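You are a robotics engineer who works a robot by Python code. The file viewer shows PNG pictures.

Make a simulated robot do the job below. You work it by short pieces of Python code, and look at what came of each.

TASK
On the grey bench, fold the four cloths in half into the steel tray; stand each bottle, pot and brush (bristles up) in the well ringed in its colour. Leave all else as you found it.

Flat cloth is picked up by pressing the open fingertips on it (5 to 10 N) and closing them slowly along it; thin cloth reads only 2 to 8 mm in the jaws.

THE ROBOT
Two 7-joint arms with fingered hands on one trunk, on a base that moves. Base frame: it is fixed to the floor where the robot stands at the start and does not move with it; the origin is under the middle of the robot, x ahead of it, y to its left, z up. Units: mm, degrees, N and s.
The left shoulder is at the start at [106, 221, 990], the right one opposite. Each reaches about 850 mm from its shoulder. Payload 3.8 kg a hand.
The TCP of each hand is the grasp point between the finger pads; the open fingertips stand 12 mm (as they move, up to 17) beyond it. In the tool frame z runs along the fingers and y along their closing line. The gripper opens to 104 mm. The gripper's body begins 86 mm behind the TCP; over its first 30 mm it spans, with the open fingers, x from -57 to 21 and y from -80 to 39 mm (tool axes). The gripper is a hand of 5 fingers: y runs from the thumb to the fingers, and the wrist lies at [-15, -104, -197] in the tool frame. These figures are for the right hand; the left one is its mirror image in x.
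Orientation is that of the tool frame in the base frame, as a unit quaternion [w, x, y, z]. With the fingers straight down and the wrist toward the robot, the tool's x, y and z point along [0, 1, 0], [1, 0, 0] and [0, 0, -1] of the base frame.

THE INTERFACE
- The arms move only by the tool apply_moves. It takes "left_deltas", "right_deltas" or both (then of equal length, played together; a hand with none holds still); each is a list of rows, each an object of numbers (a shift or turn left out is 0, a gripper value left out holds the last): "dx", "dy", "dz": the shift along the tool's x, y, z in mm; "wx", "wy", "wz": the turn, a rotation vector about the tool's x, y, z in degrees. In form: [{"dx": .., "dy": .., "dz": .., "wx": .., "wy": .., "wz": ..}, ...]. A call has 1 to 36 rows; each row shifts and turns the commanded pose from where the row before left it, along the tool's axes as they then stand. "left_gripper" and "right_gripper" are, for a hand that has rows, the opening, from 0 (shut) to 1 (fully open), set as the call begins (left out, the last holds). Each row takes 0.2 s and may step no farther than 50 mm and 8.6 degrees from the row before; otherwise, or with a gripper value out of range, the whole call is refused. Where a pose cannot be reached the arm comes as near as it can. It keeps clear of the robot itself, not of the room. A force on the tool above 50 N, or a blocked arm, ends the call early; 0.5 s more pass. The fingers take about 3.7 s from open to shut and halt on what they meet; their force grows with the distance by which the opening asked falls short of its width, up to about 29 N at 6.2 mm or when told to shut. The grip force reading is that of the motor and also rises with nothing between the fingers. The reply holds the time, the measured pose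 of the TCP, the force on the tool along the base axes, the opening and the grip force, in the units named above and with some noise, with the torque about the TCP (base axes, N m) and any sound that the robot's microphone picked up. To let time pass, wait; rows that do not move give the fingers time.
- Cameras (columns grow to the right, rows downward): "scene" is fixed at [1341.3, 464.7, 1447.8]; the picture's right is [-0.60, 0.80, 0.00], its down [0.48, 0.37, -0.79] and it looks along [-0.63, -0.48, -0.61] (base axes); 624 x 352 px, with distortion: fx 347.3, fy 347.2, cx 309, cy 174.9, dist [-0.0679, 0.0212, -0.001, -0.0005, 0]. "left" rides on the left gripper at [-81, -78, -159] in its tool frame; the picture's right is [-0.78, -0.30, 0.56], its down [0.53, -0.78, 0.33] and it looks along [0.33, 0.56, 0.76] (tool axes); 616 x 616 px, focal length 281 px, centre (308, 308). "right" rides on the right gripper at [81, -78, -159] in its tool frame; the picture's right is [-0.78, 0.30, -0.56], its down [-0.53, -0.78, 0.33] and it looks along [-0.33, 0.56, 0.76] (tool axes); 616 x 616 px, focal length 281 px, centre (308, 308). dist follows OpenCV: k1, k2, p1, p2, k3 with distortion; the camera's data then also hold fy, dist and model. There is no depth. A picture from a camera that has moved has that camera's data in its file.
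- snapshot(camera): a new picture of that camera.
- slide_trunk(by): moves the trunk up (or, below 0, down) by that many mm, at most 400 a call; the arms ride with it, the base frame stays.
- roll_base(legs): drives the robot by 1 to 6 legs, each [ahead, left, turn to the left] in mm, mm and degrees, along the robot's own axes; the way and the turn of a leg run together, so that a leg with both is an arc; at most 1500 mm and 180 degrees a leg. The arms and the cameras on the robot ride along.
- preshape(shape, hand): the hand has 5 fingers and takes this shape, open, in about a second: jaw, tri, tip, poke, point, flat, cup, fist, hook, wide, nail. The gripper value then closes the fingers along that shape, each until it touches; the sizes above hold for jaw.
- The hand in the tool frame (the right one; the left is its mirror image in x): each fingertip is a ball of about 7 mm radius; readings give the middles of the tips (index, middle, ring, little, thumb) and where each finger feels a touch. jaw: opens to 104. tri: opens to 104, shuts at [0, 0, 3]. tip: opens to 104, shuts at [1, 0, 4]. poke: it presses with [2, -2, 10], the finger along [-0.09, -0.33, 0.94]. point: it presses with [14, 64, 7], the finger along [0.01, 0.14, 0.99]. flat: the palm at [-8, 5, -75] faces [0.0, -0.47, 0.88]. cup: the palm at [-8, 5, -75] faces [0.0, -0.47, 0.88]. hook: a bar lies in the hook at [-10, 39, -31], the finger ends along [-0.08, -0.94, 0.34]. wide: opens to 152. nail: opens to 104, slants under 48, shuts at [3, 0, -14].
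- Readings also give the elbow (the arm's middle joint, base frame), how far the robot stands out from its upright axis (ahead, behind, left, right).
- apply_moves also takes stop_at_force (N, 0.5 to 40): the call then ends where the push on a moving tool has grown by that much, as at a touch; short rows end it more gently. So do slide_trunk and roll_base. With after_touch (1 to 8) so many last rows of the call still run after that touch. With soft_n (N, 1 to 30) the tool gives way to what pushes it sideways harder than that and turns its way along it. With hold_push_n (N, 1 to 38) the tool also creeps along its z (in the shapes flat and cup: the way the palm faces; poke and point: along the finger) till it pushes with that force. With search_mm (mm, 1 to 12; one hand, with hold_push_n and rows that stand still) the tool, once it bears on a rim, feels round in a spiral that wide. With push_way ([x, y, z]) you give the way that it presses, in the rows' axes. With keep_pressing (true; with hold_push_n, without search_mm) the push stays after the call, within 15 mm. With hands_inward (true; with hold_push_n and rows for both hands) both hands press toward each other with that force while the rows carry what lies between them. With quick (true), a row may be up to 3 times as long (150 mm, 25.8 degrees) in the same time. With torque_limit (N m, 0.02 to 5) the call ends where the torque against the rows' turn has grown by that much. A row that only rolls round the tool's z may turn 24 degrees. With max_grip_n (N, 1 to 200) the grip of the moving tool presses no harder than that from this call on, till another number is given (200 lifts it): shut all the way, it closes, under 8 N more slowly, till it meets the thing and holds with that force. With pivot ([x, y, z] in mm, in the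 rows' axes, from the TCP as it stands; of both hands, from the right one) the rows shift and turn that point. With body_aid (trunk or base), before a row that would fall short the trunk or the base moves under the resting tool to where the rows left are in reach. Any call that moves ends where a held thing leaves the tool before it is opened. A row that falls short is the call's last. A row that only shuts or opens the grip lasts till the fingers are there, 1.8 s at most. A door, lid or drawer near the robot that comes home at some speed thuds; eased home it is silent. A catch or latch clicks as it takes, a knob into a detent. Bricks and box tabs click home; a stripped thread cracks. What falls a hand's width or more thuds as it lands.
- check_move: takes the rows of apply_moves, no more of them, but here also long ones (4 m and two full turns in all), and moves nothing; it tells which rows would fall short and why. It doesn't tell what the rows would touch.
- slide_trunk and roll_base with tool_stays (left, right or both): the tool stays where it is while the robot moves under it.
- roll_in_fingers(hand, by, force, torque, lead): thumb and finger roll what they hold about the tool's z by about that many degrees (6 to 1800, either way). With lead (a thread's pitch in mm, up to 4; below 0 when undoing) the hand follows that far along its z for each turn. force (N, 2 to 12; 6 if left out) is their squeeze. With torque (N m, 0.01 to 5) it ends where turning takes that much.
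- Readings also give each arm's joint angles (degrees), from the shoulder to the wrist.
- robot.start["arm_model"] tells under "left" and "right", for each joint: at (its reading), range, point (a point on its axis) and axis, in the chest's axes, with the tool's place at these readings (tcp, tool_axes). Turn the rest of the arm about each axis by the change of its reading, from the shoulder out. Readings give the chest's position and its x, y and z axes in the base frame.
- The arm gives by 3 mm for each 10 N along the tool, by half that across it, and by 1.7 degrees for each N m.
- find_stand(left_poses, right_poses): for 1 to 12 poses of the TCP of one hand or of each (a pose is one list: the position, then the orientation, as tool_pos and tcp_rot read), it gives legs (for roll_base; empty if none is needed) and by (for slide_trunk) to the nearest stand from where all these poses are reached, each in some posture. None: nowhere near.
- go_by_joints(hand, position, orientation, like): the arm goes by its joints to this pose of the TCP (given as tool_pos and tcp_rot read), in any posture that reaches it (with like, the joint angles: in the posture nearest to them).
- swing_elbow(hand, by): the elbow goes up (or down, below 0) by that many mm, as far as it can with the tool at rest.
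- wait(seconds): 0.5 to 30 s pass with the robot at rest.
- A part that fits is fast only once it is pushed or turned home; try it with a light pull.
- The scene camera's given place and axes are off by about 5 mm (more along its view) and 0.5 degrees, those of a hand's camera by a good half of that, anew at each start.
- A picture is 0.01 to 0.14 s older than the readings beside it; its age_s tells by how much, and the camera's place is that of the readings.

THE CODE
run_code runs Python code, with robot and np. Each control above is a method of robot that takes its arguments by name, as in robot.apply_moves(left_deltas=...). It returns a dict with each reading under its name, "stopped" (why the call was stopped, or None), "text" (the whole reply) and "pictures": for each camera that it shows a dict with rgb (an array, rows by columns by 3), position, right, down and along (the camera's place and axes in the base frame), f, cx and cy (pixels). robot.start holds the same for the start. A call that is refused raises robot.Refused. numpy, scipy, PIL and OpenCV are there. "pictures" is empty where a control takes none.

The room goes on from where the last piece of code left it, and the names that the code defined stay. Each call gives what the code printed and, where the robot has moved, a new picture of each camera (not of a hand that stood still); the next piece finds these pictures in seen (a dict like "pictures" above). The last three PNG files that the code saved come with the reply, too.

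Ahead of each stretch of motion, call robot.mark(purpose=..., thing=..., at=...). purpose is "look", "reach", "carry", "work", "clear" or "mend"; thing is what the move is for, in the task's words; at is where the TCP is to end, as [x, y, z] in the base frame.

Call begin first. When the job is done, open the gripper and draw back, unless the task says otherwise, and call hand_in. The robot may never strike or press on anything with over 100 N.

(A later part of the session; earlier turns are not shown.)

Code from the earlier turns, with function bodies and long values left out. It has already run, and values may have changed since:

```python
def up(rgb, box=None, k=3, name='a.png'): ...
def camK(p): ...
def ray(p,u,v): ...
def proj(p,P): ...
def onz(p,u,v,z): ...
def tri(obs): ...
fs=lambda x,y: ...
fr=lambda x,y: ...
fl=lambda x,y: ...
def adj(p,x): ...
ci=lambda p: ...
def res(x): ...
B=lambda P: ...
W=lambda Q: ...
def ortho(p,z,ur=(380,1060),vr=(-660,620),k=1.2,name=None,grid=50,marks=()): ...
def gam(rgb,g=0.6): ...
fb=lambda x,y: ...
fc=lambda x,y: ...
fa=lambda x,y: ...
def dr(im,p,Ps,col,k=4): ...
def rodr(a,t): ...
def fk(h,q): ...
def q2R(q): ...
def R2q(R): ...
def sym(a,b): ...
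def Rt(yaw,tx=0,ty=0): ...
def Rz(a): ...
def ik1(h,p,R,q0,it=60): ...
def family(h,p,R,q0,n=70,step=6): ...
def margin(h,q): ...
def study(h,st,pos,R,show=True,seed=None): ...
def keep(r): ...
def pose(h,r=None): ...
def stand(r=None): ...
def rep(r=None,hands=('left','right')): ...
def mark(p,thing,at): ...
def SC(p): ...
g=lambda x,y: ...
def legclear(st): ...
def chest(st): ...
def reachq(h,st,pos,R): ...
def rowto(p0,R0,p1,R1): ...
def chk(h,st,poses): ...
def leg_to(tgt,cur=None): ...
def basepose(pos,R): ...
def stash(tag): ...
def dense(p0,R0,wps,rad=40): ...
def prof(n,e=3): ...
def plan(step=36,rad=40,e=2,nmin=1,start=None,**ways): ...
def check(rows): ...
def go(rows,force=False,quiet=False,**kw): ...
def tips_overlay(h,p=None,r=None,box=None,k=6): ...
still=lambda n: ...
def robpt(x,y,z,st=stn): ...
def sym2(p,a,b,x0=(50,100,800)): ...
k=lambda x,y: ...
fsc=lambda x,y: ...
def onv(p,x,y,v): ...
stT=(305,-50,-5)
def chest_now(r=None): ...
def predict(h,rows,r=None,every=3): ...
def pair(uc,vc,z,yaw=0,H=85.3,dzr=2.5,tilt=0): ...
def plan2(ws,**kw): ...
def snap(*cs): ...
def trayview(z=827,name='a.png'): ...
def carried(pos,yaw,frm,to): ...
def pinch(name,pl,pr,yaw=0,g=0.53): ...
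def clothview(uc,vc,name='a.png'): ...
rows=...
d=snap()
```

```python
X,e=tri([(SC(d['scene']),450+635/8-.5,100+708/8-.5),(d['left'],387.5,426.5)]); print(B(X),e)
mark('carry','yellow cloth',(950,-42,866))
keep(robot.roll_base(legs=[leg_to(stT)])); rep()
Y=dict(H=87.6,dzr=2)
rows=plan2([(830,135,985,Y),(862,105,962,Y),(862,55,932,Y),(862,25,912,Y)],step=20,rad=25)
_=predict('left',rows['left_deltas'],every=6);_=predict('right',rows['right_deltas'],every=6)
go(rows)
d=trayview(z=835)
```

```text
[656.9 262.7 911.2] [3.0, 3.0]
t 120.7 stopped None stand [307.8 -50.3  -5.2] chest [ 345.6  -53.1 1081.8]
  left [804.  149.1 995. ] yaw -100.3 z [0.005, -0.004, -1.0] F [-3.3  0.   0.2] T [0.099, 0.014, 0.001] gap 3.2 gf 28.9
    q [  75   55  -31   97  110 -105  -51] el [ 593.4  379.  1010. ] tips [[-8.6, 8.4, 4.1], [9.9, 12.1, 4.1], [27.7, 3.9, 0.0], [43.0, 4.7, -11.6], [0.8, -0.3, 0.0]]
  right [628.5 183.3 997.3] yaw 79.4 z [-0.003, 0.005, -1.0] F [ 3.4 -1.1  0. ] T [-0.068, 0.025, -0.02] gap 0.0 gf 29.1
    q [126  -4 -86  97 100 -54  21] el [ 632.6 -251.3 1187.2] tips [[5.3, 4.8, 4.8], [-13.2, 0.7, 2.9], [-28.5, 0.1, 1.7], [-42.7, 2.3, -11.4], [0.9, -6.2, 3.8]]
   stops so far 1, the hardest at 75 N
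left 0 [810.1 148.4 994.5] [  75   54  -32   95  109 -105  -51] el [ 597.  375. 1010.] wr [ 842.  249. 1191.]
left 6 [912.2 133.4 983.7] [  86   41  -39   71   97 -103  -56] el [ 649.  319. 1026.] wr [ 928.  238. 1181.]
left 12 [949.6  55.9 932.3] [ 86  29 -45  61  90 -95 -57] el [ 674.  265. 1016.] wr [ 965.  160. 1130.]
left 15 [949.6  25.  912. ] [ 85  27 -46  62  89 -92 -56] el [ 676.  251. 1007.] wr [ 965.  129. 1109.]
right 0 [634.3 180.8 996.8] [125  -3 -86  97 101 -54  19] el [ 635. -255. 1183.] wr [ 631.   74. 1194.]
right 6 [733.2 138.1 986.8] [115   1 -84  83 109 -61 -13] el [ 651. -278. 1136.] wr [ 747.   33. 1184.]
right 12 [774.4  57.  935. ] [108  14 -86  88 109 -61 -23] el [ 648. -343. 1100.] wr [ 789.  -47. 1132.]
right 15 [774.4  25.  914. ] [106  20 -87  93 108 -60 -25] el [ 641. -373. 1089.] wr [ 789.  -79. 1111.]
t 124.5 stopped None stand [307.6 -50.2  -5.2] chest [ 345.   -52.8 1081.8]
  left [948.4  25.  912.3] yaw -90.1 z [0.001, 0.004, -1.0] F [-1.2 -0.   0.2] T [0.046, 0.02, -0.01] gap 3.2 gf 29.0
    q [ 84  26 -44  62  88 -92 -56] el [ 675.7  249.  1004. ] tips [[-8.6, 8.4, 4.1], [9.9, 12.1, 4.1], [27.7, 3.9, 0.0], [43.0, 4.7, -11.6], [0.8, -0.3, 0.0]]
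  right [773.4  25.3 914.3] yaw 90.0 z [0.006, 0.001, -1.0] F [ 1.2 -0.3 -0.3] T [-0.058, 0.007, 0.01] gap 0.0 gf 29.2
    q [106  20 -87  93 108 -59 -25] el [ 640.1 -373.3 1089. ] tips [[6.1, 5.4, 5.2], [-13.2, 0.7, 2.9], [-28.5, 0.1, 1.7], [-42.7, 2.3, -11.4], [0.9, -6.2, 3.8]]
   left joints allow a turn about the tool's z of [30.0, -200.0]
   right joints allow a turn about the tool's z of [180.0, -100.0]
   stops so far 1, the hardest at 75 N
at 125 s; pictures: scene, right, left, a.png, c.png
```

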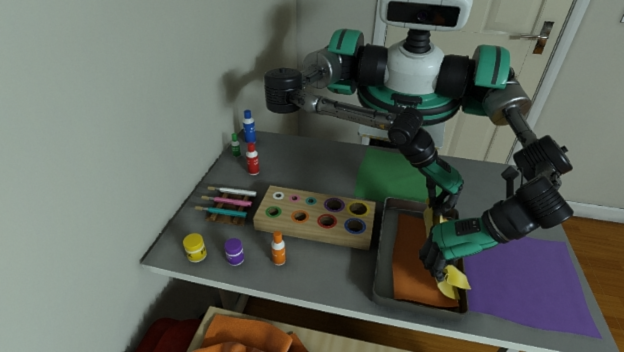

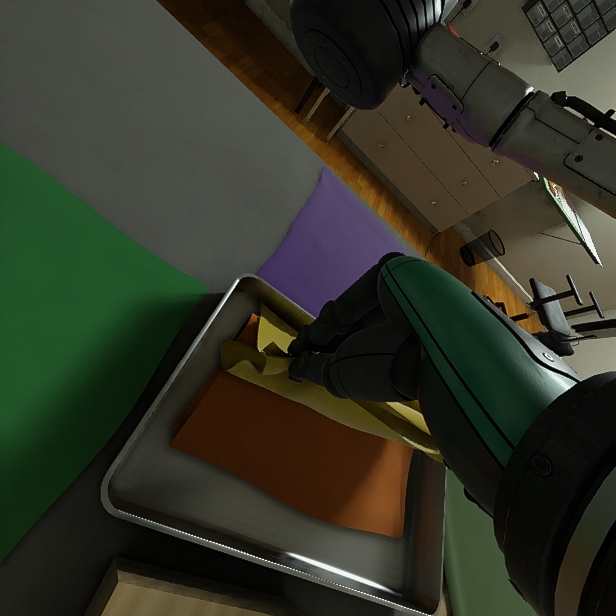

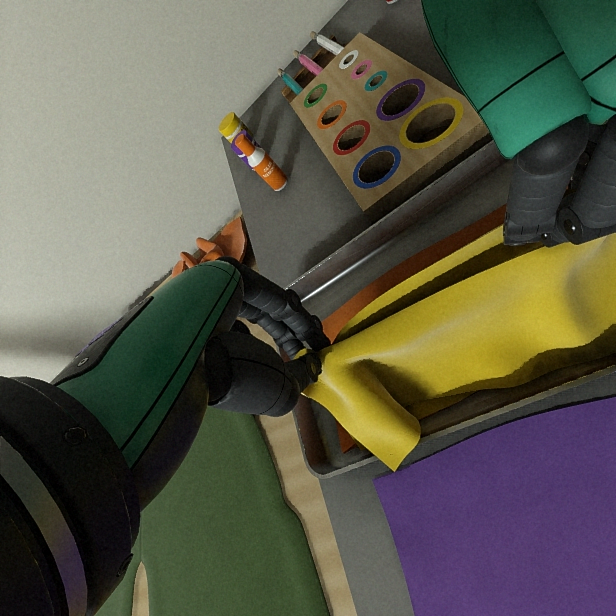

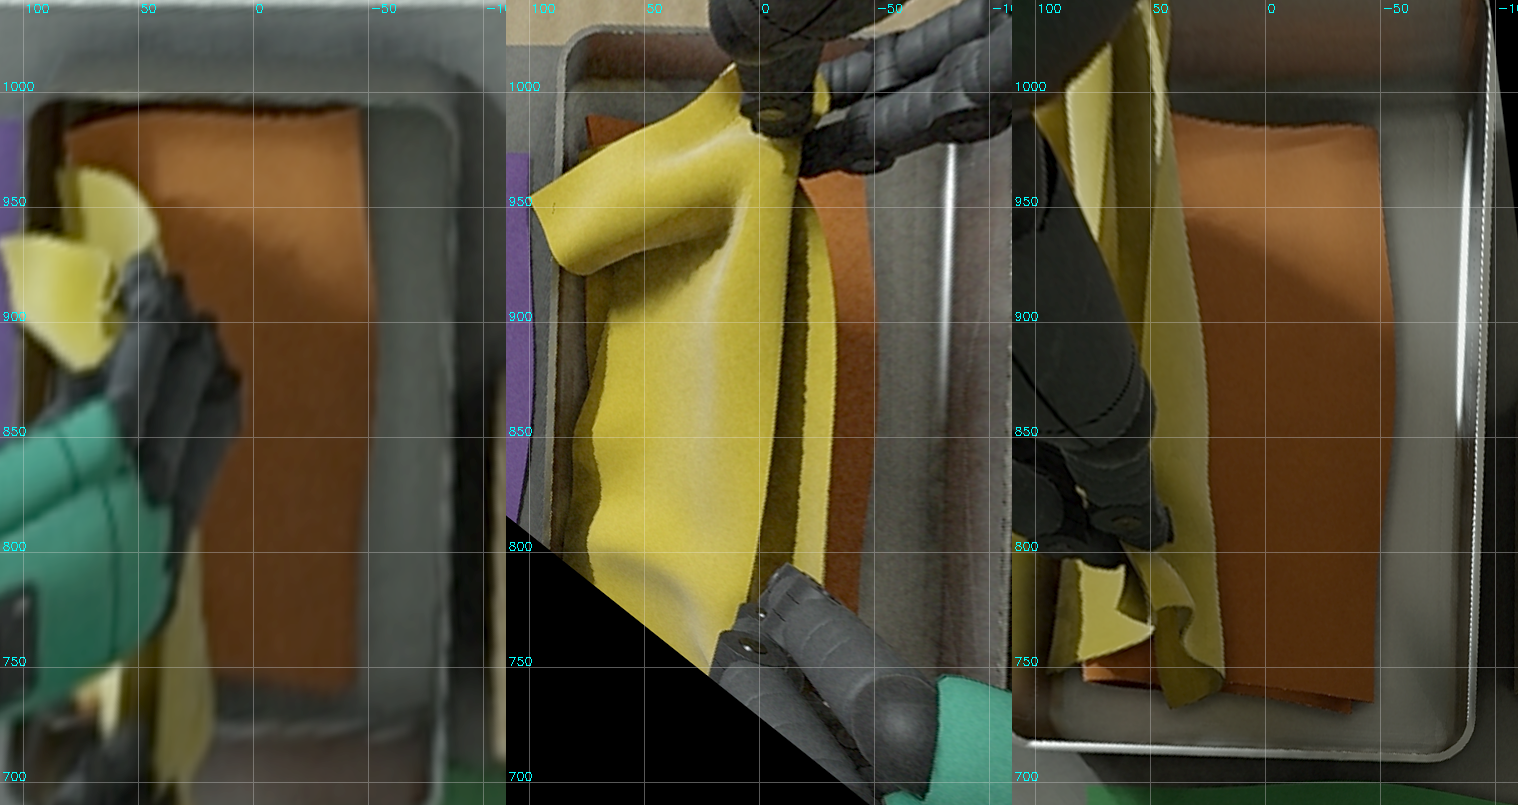

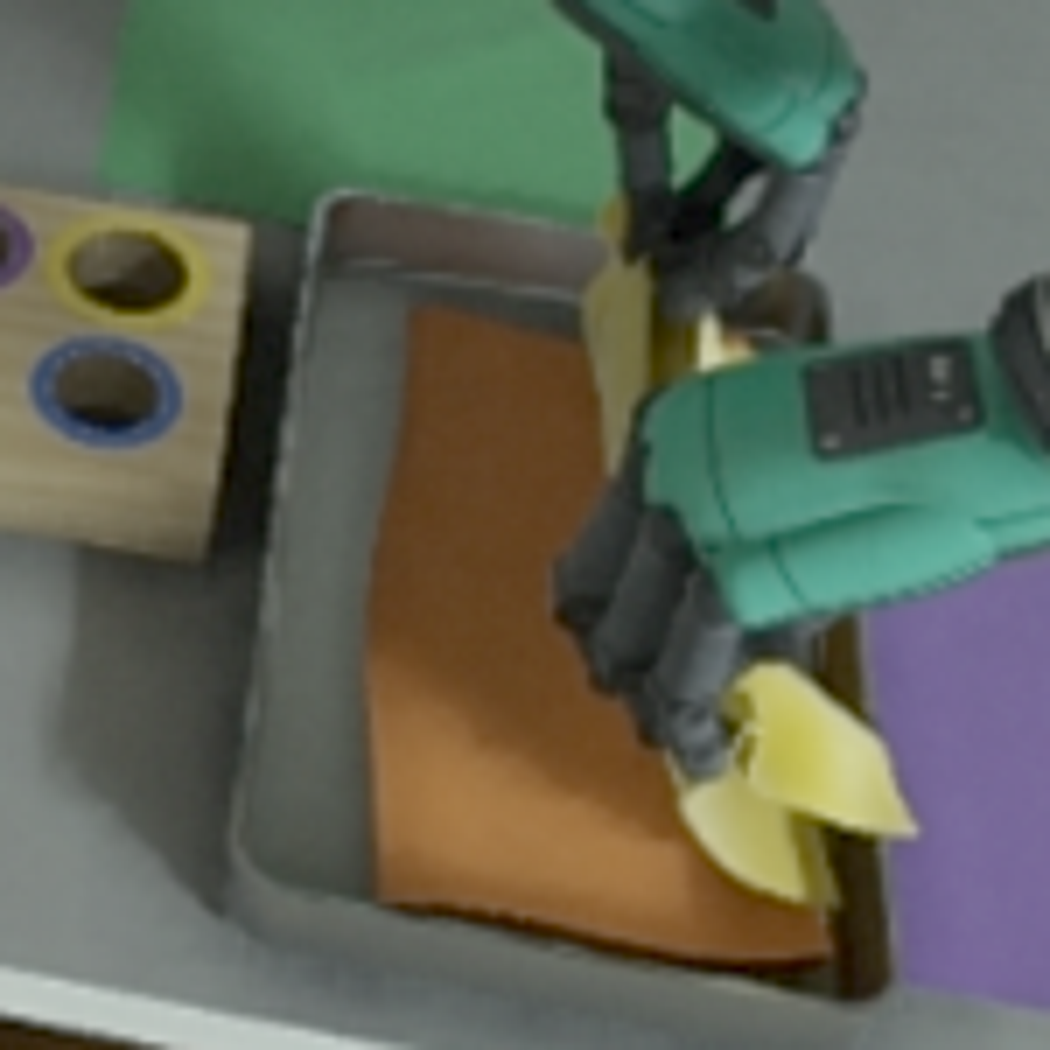

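```python
rows=plan2([(862,-15,888,Y),(862,-44,864,Y)],step=12,rad=15)
go(rows)
d=trayview(z=835)
```

```text
t 129.2 stopped None stand [307.6 -50.2  -5.2] chest [ 344.5  -52.7 1082.3]
  left [950.1 -43.5 864.4] yaw -90.1 z [-0.001, -0.006, -1.0] F [-1.7 -0.1  0.3] T [0.055, 0.025, -0.01] gap 3.2 gf 28.7
    q [ 82  19 -49  58  85 -85 -55] el [680.6 211.5 990.1] tips [[-8.6, 8.4, 4.1], [9.9, 12.1, 4.1], [27.7, 3.9, 0.0], [43.0, 4.7, -11.6], [0.8, -0.3, 0.0]]
  right [775.  -44.2 866.9] yaw 90.0 z [-0.001, -0.004, -1.0] F [ 1.7 -0.   0.1] T [-0.004, 0.009, -0.01] gap 0.0 gf 29.3
    q [101  31 -89 100 107 -58 -32] el [ 615.1 -426.8 1064. ] tips [[6.1, 5.4, 5.2], [-13.2, 0.7, 2.9], [-28.5, 0.1, 1.7], [-42.7, 2.3, -11.4], [0.9, -6.2, 3.8]]
   left joints allow a turn about the tool's z of [20.0, -180.0]
   right joints allow a turn about the tool's z of [190.0, -140.0]
   stops so far 1, the hardest at 75 N
at 129 s; pictures: scene, right, left, a.png, c.png
```

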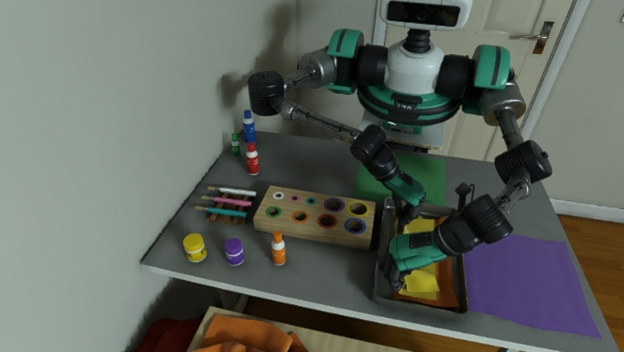

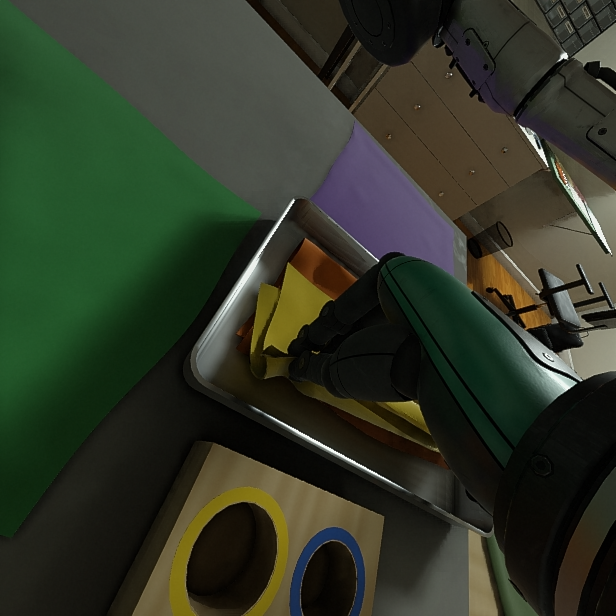

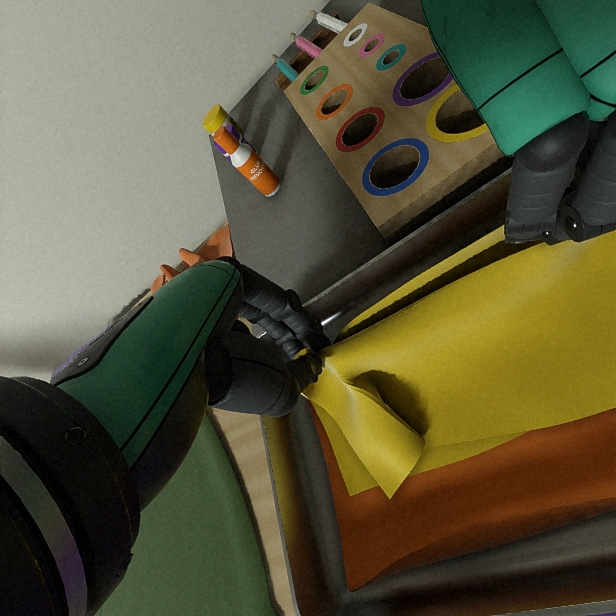

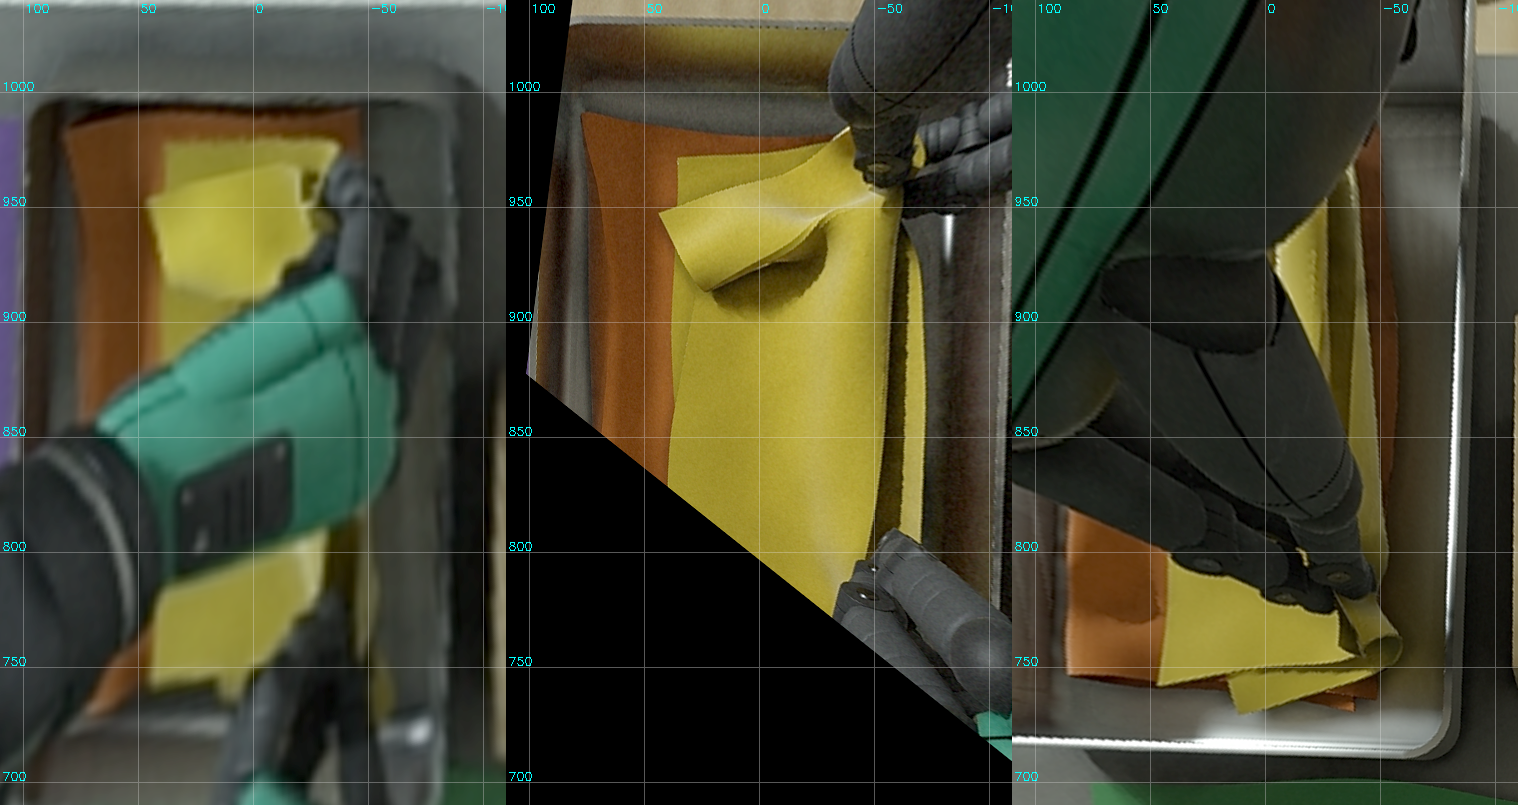

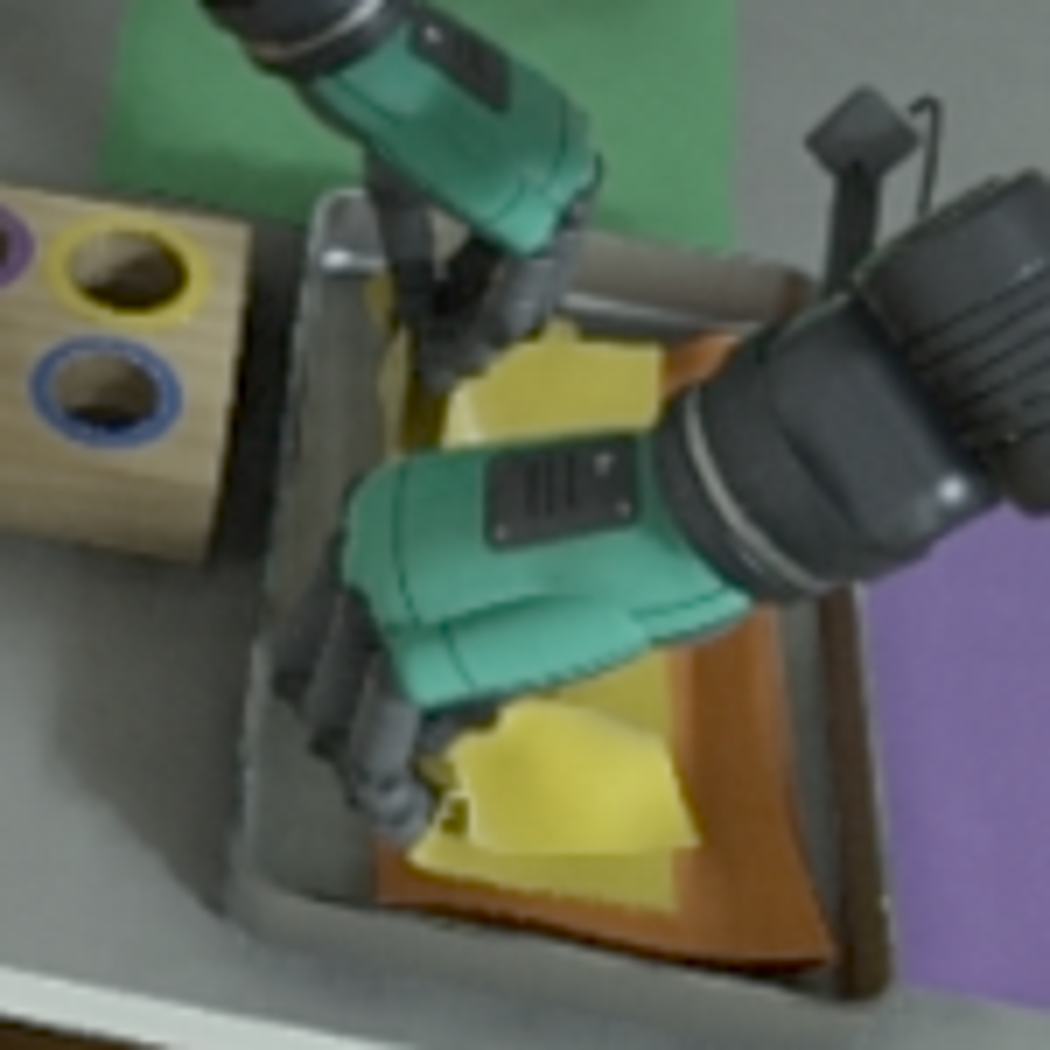

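```python
mark('clear','yellow cloth',(950,-46,868))
rows=plan2([(862,-46,868,Y)],step=1.2,e=1)
go(rows,left_gripper=0.25,right_gripper=0.25)
d=trayview(z=835)
up(gam(d['left']['rgb']),(250,200,616,600),3.5,'b.png')
```

```text
t 131.6 stopped None stand [307.6 -50.2  -5.2] chest [ 344.6  -52.7 1082.2]
  left [949.2 -45.8 867.8] yaw -89.6 z [-0.002, 0.002, -1.0] F [-0.  -0.1  0.3] T [0.045, -0.002, -0.0] gap 28.4 gf 0.1
    q [ 82  18 -49  58  84 -85 -54] el [681.2 210.3 991. ] tips [[-5.6, 20.1, 4.4], [10.5, 20.5, 3.6], [28.4, 20.2, 0.2], [42.7, 21.6, -12.0], [-0.1, -21.4, 3.4]]
  right [773.8 -45.8 870.1] yaw 90.0 z [-0.003, 0.003, -1.0] F [0.  0.  0.4] T [-0.009, -0.004, 0.01] gap 27.3 gf 0.2
    q [101  32 -88 100 107 -58 -32] el [ 613.9 -429.4 1064.1] tips [[6.1, 20.2, 3.6], [-10.5, 19.7, 3.8], [-26.9, 20.4, 0.8], [-43.6, 22.5, -12.6], [0.0, -21.0, 3.4]]
   left joints allow a turn about the tool's z of [30.0, -180.0]
   right joints allow a turn about the tool's z of [190.0, -140.0]
   stops so far 1, the hardest at 75 N
at 132 s; pictures: scene, right, left, a.png, c.png, b.png
```

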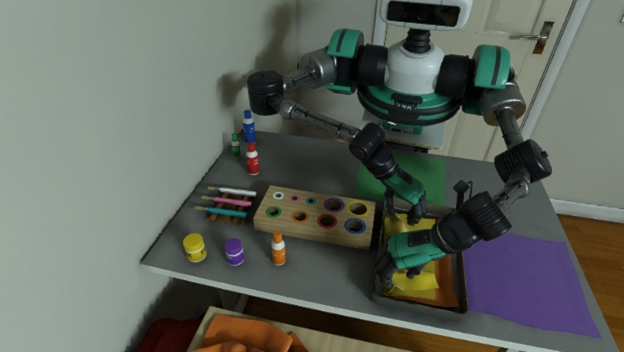

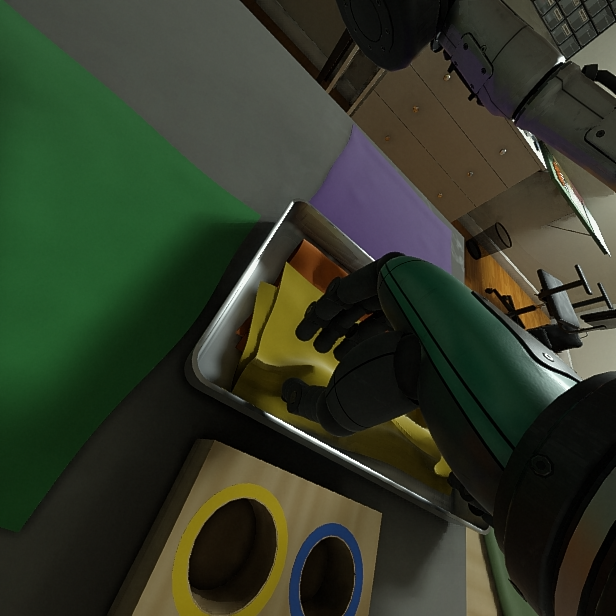

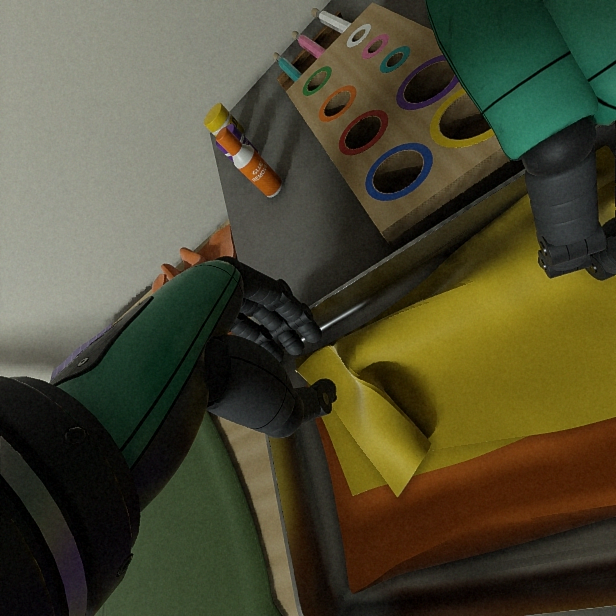

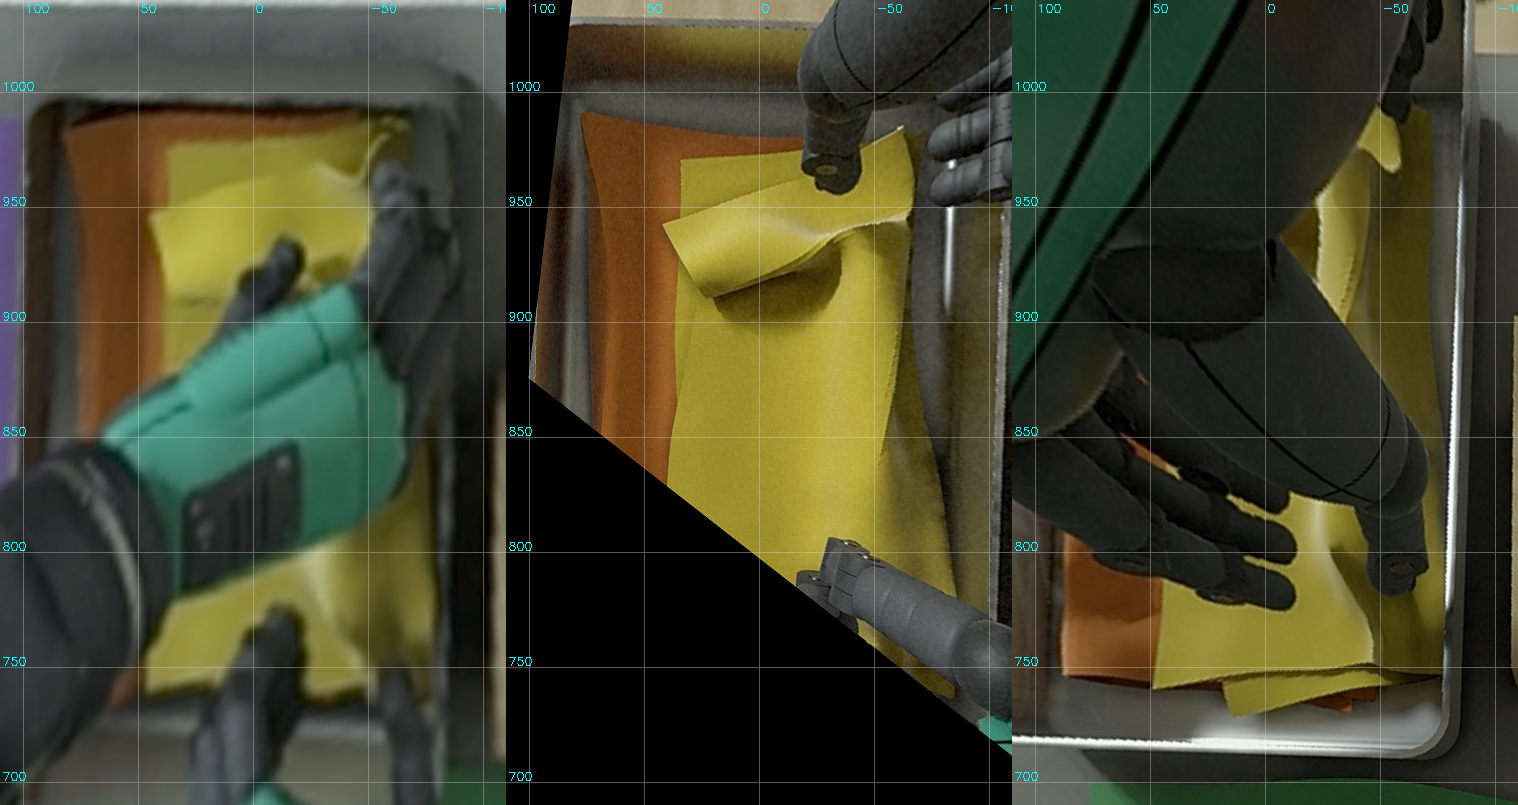

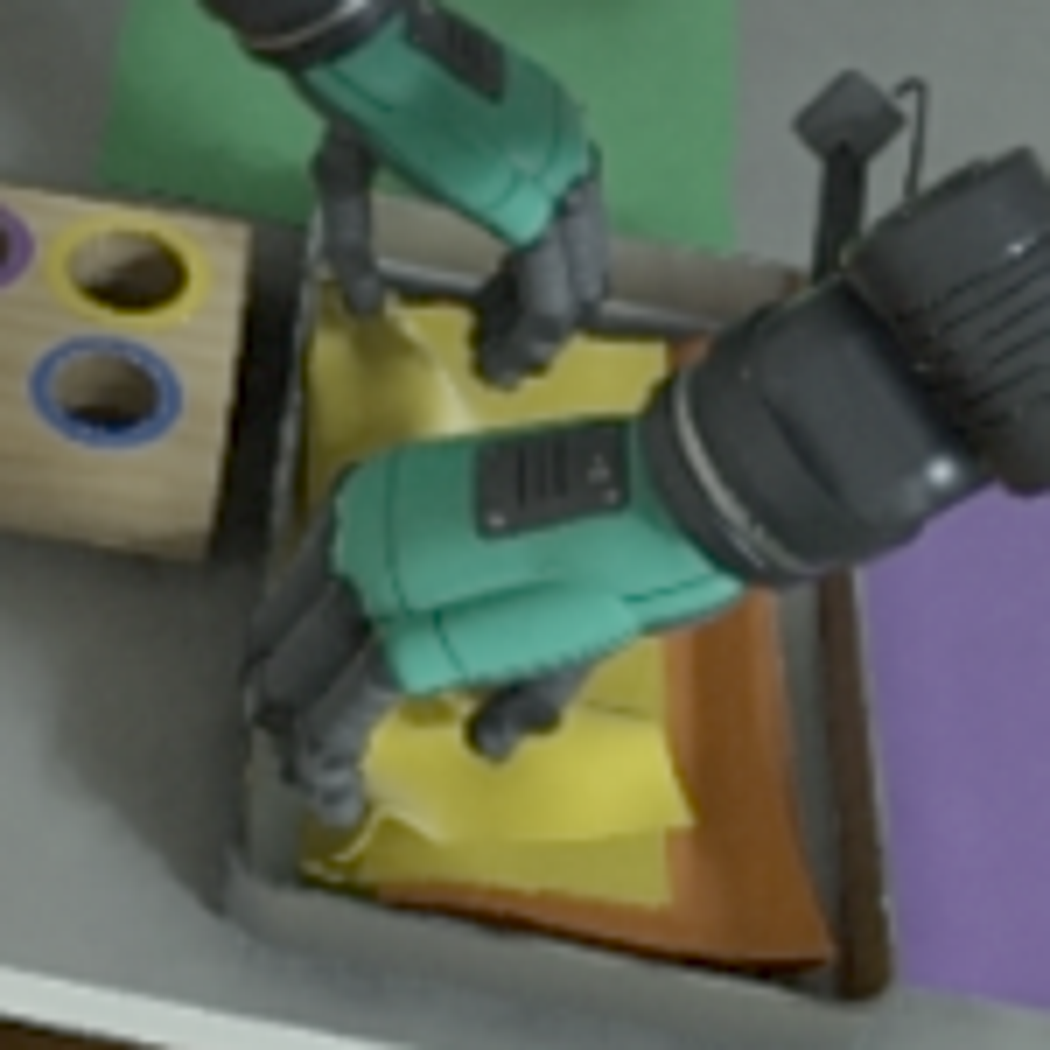

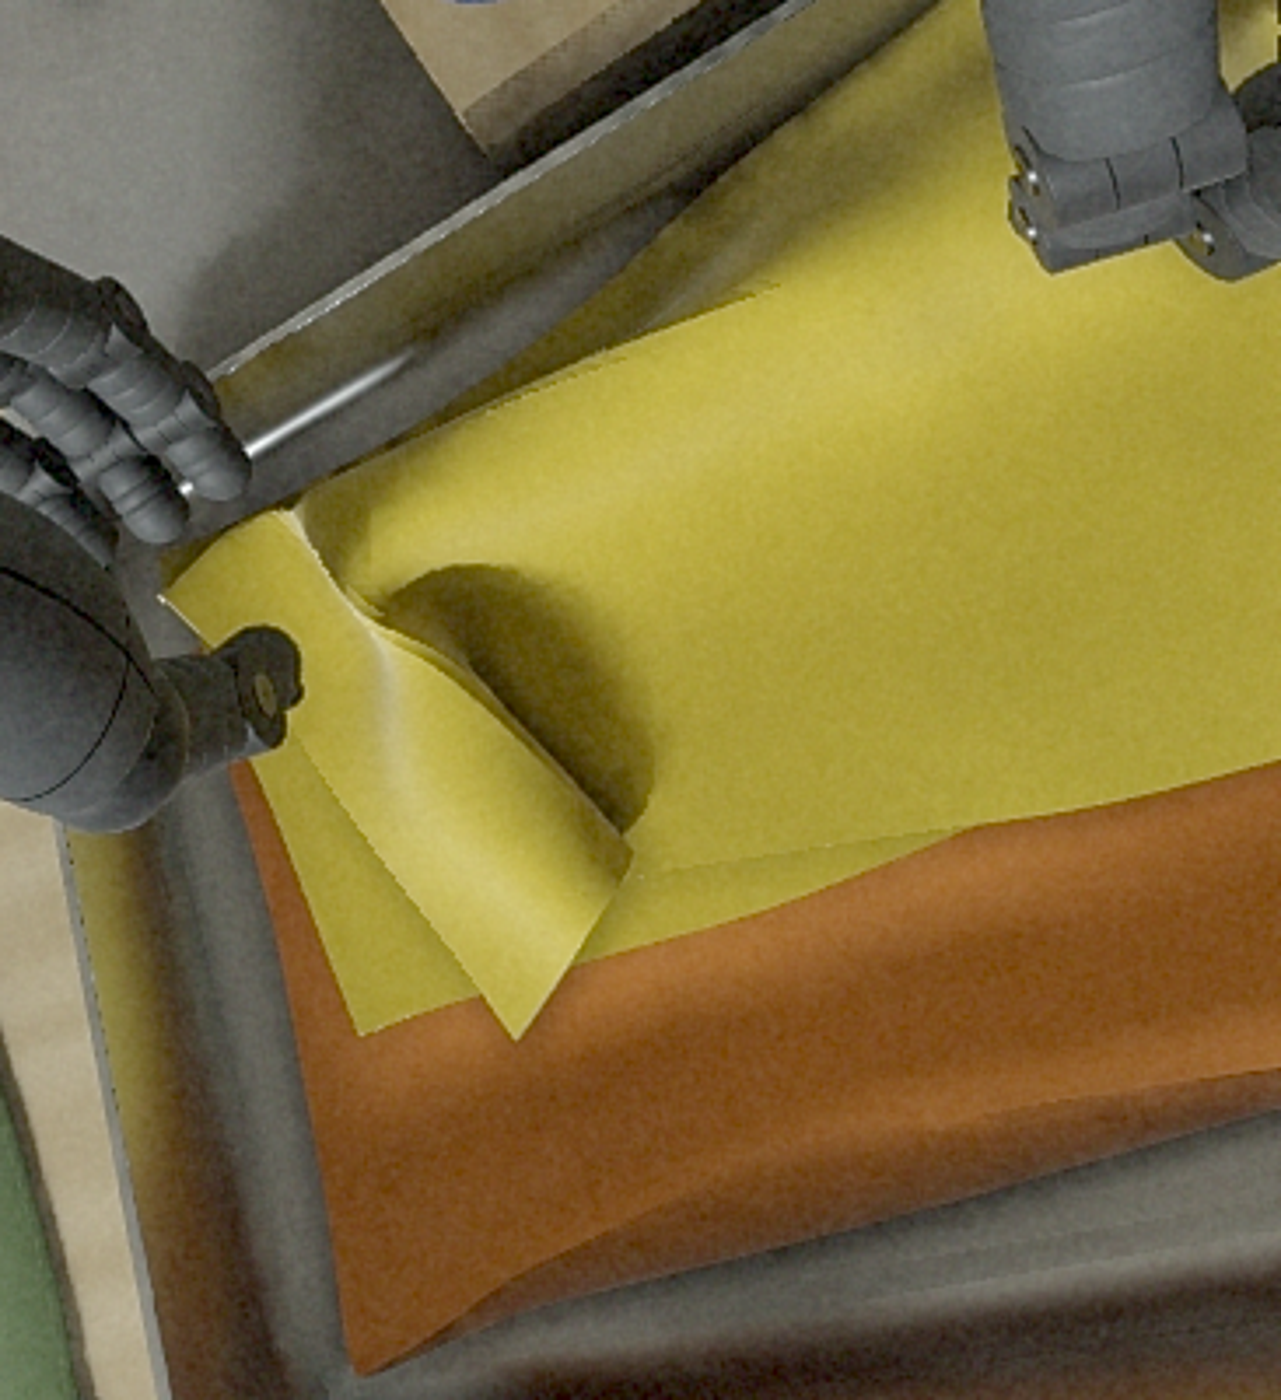

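```python
mark('work','yellow cloth',(930,22,847))
rows=plan(step=16,rad=15,left=[((935,-35,884),Rt(-90)),((862,20,880),Rt(-90)),((860,22,849),Rt(-90))],right=[((770,-42,890),Rt(90)),((680,-50,905),Rt(90)),((650,-50,905),Rt(90))])
go(rows,quiet=True)
go(plan(step=8,left=[((932,22,847),Rt(-90))]))
d=trayview(z=835)
up(gam(d['left']['rgb']),(250,200,616,600),3.5,'b.png')
```

```text
t 137.6 stopped None stand [307.6 -50.2  -5.2] chest [ 344.7  -52.7 1082.1]
  left [931.7  22.2 847.3] yaw -90.2 z [0.002, 0.002, -1.0] F [-0.5 -0.3  0.6] T [0.088, 0.072, -0.03] gap 28.4 gf 0.0
    q [ 76  29 -46  69  87 -86 -56] el [657.7 265.7 969. ] tips [[-5.6, 20.1, 4.4], [10.5, 20.5, 3.6], [28.4, 20.2, 0.2], [42.7, 21.6, -12.0], [-0.1, -21.4, 3.4]]
   left joints allow a turn about the tool's z of [50.0, -210.0]
   stops so far 1, the hardest at 75 N
at 138 s; pictures: scene, right, left, a.png, c.png, b.png
```

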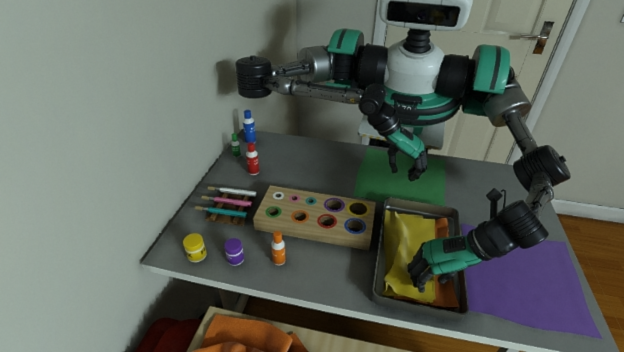

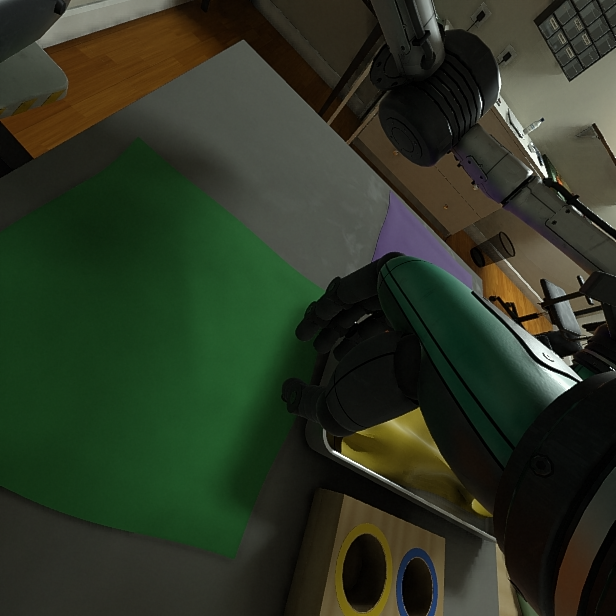

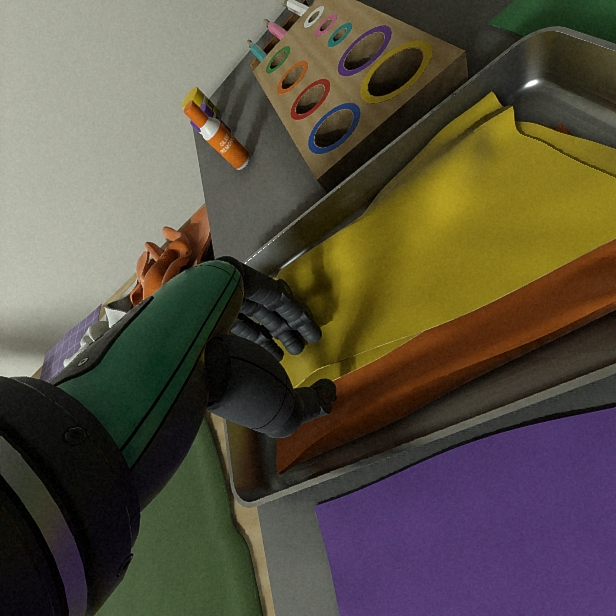

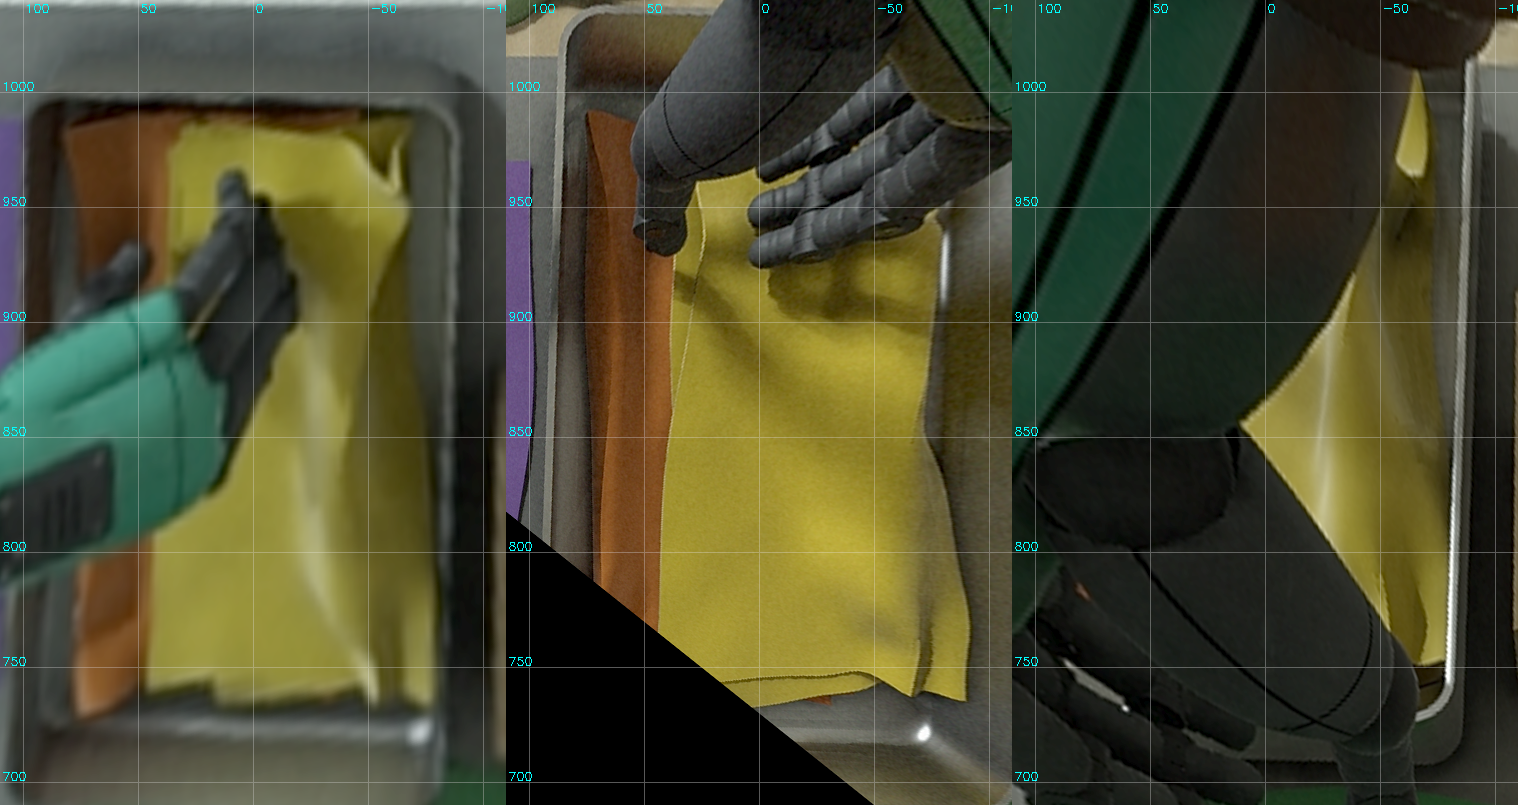

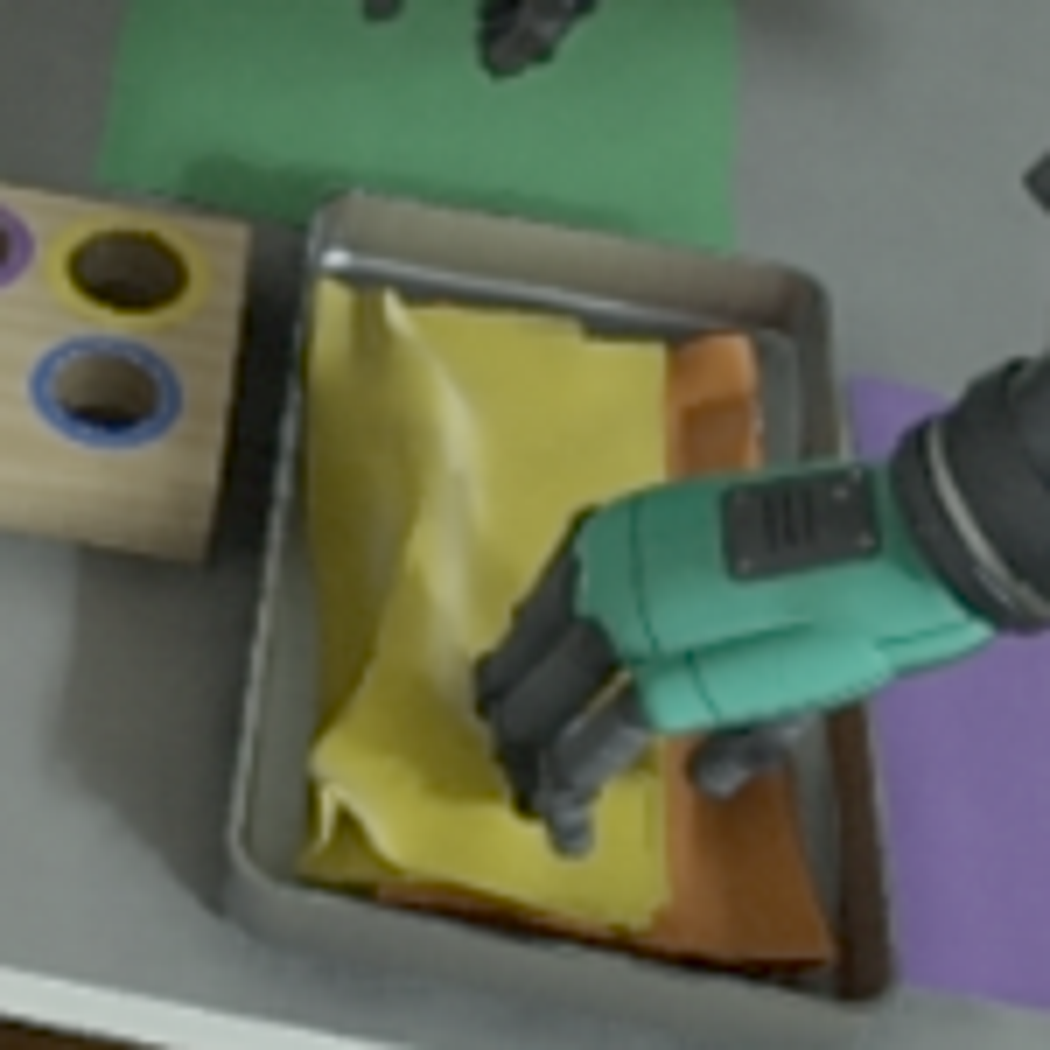

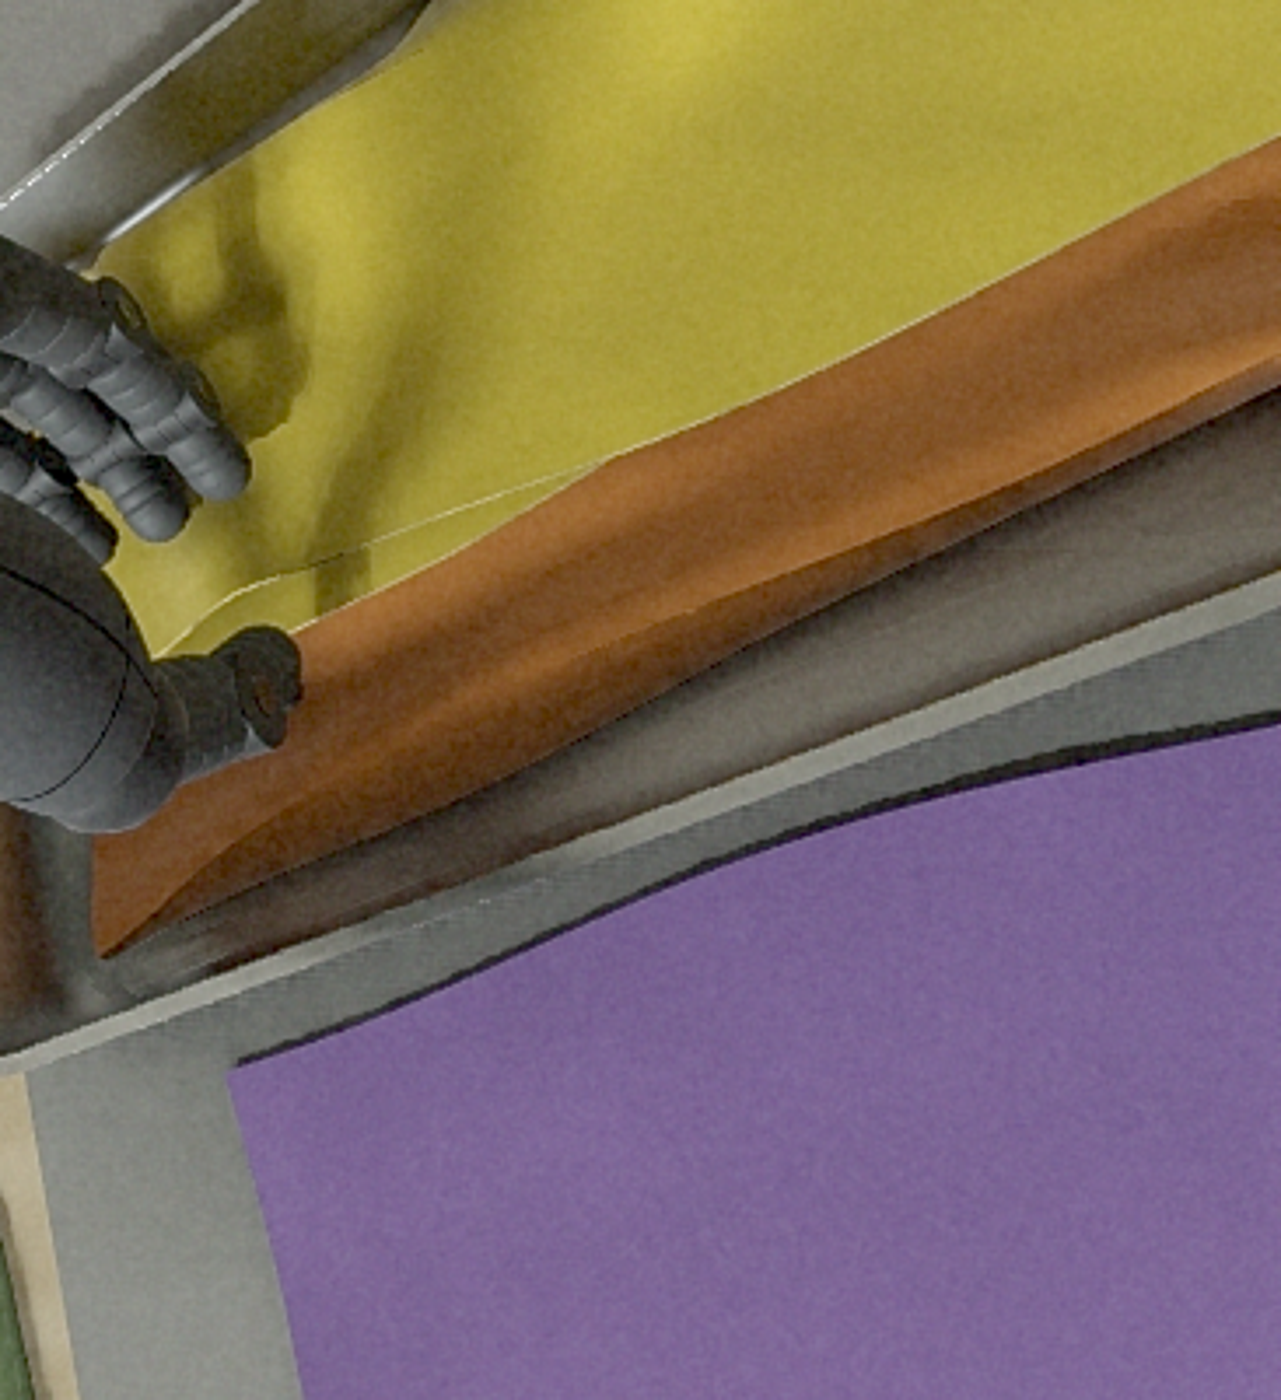

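```python
stG=(165,-45,-5)
cur=stand()
c,yw=carried((570,-40,905),-3,cur,stG); print(c,yw)
pL,pR=pair(c[0],c[1],903,yaw=yw,H=87)
rows=plan(step=32,rad=20,left=[((928,20,885),Rt(-90)),(pL[0]+[60,20,0],pL[1]),pL],right=[pR])
mark('clear','yellow cloth',pL[0])
go(rows,quiet=True,left_gripper=0.47,right_gripper=0.47)
mark('reach','green cloth',(656,-45,834))
keep(robot.roll_base(legs=[leg_to(stG)])); rep()
d=clothview(570,-40)
ortho(SC(d['scene']),835,ur=(690,1040),vr=(-160,160),k=2.6,name='b.png');
```

```text
[712.7 -46.6 905. ] -3.1999999999999993
t 141.5 stopped None stand [168.3 -45.5  -5.3] chest [ 203.8  -48.3 1082.5]
  left [658.7 -47.7 904. ] yaw -93.0 z [0.002, -0.007, -1.0] F [-0.4 -0.6  0.4] T [0.108, 0.053, -0.009] gap 48.7 gf 0.1
    q [ 71  34 -46 103  88 -86 -30] el [501.6 294.2 957. ] tips [[-6.5, 31.3, 3.8], [10.6, 31.9, 3.2], [28.0, 32.6, 0.2], [42.7, 33.8, -11.7], [-0.4, -32.1, 2.9]]
  right [485.6 -37.1 906.1] yaw 86.8 z [0.004, -0.001, -1.0] F [-0.3 -0.3 -0.1] T [-0.052, -0.031, 0.03] gap 48.1 gf 0.1
    q [108  42 -89 133  97 -54  -1] el [ 441.3 -466.8 1095.9] tips [[6.3, 30.9, 3.7], [-10.9, 30.7, 3.9], [-26.5, 31.8, 0.5], [-43.5, 33.0, -12.4], [-0.1, -32.7, 2.8]]
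   stops so far 1, the hardest at 75 N
at 141 s; pictures: scene, right, left, a.png, b.png
```

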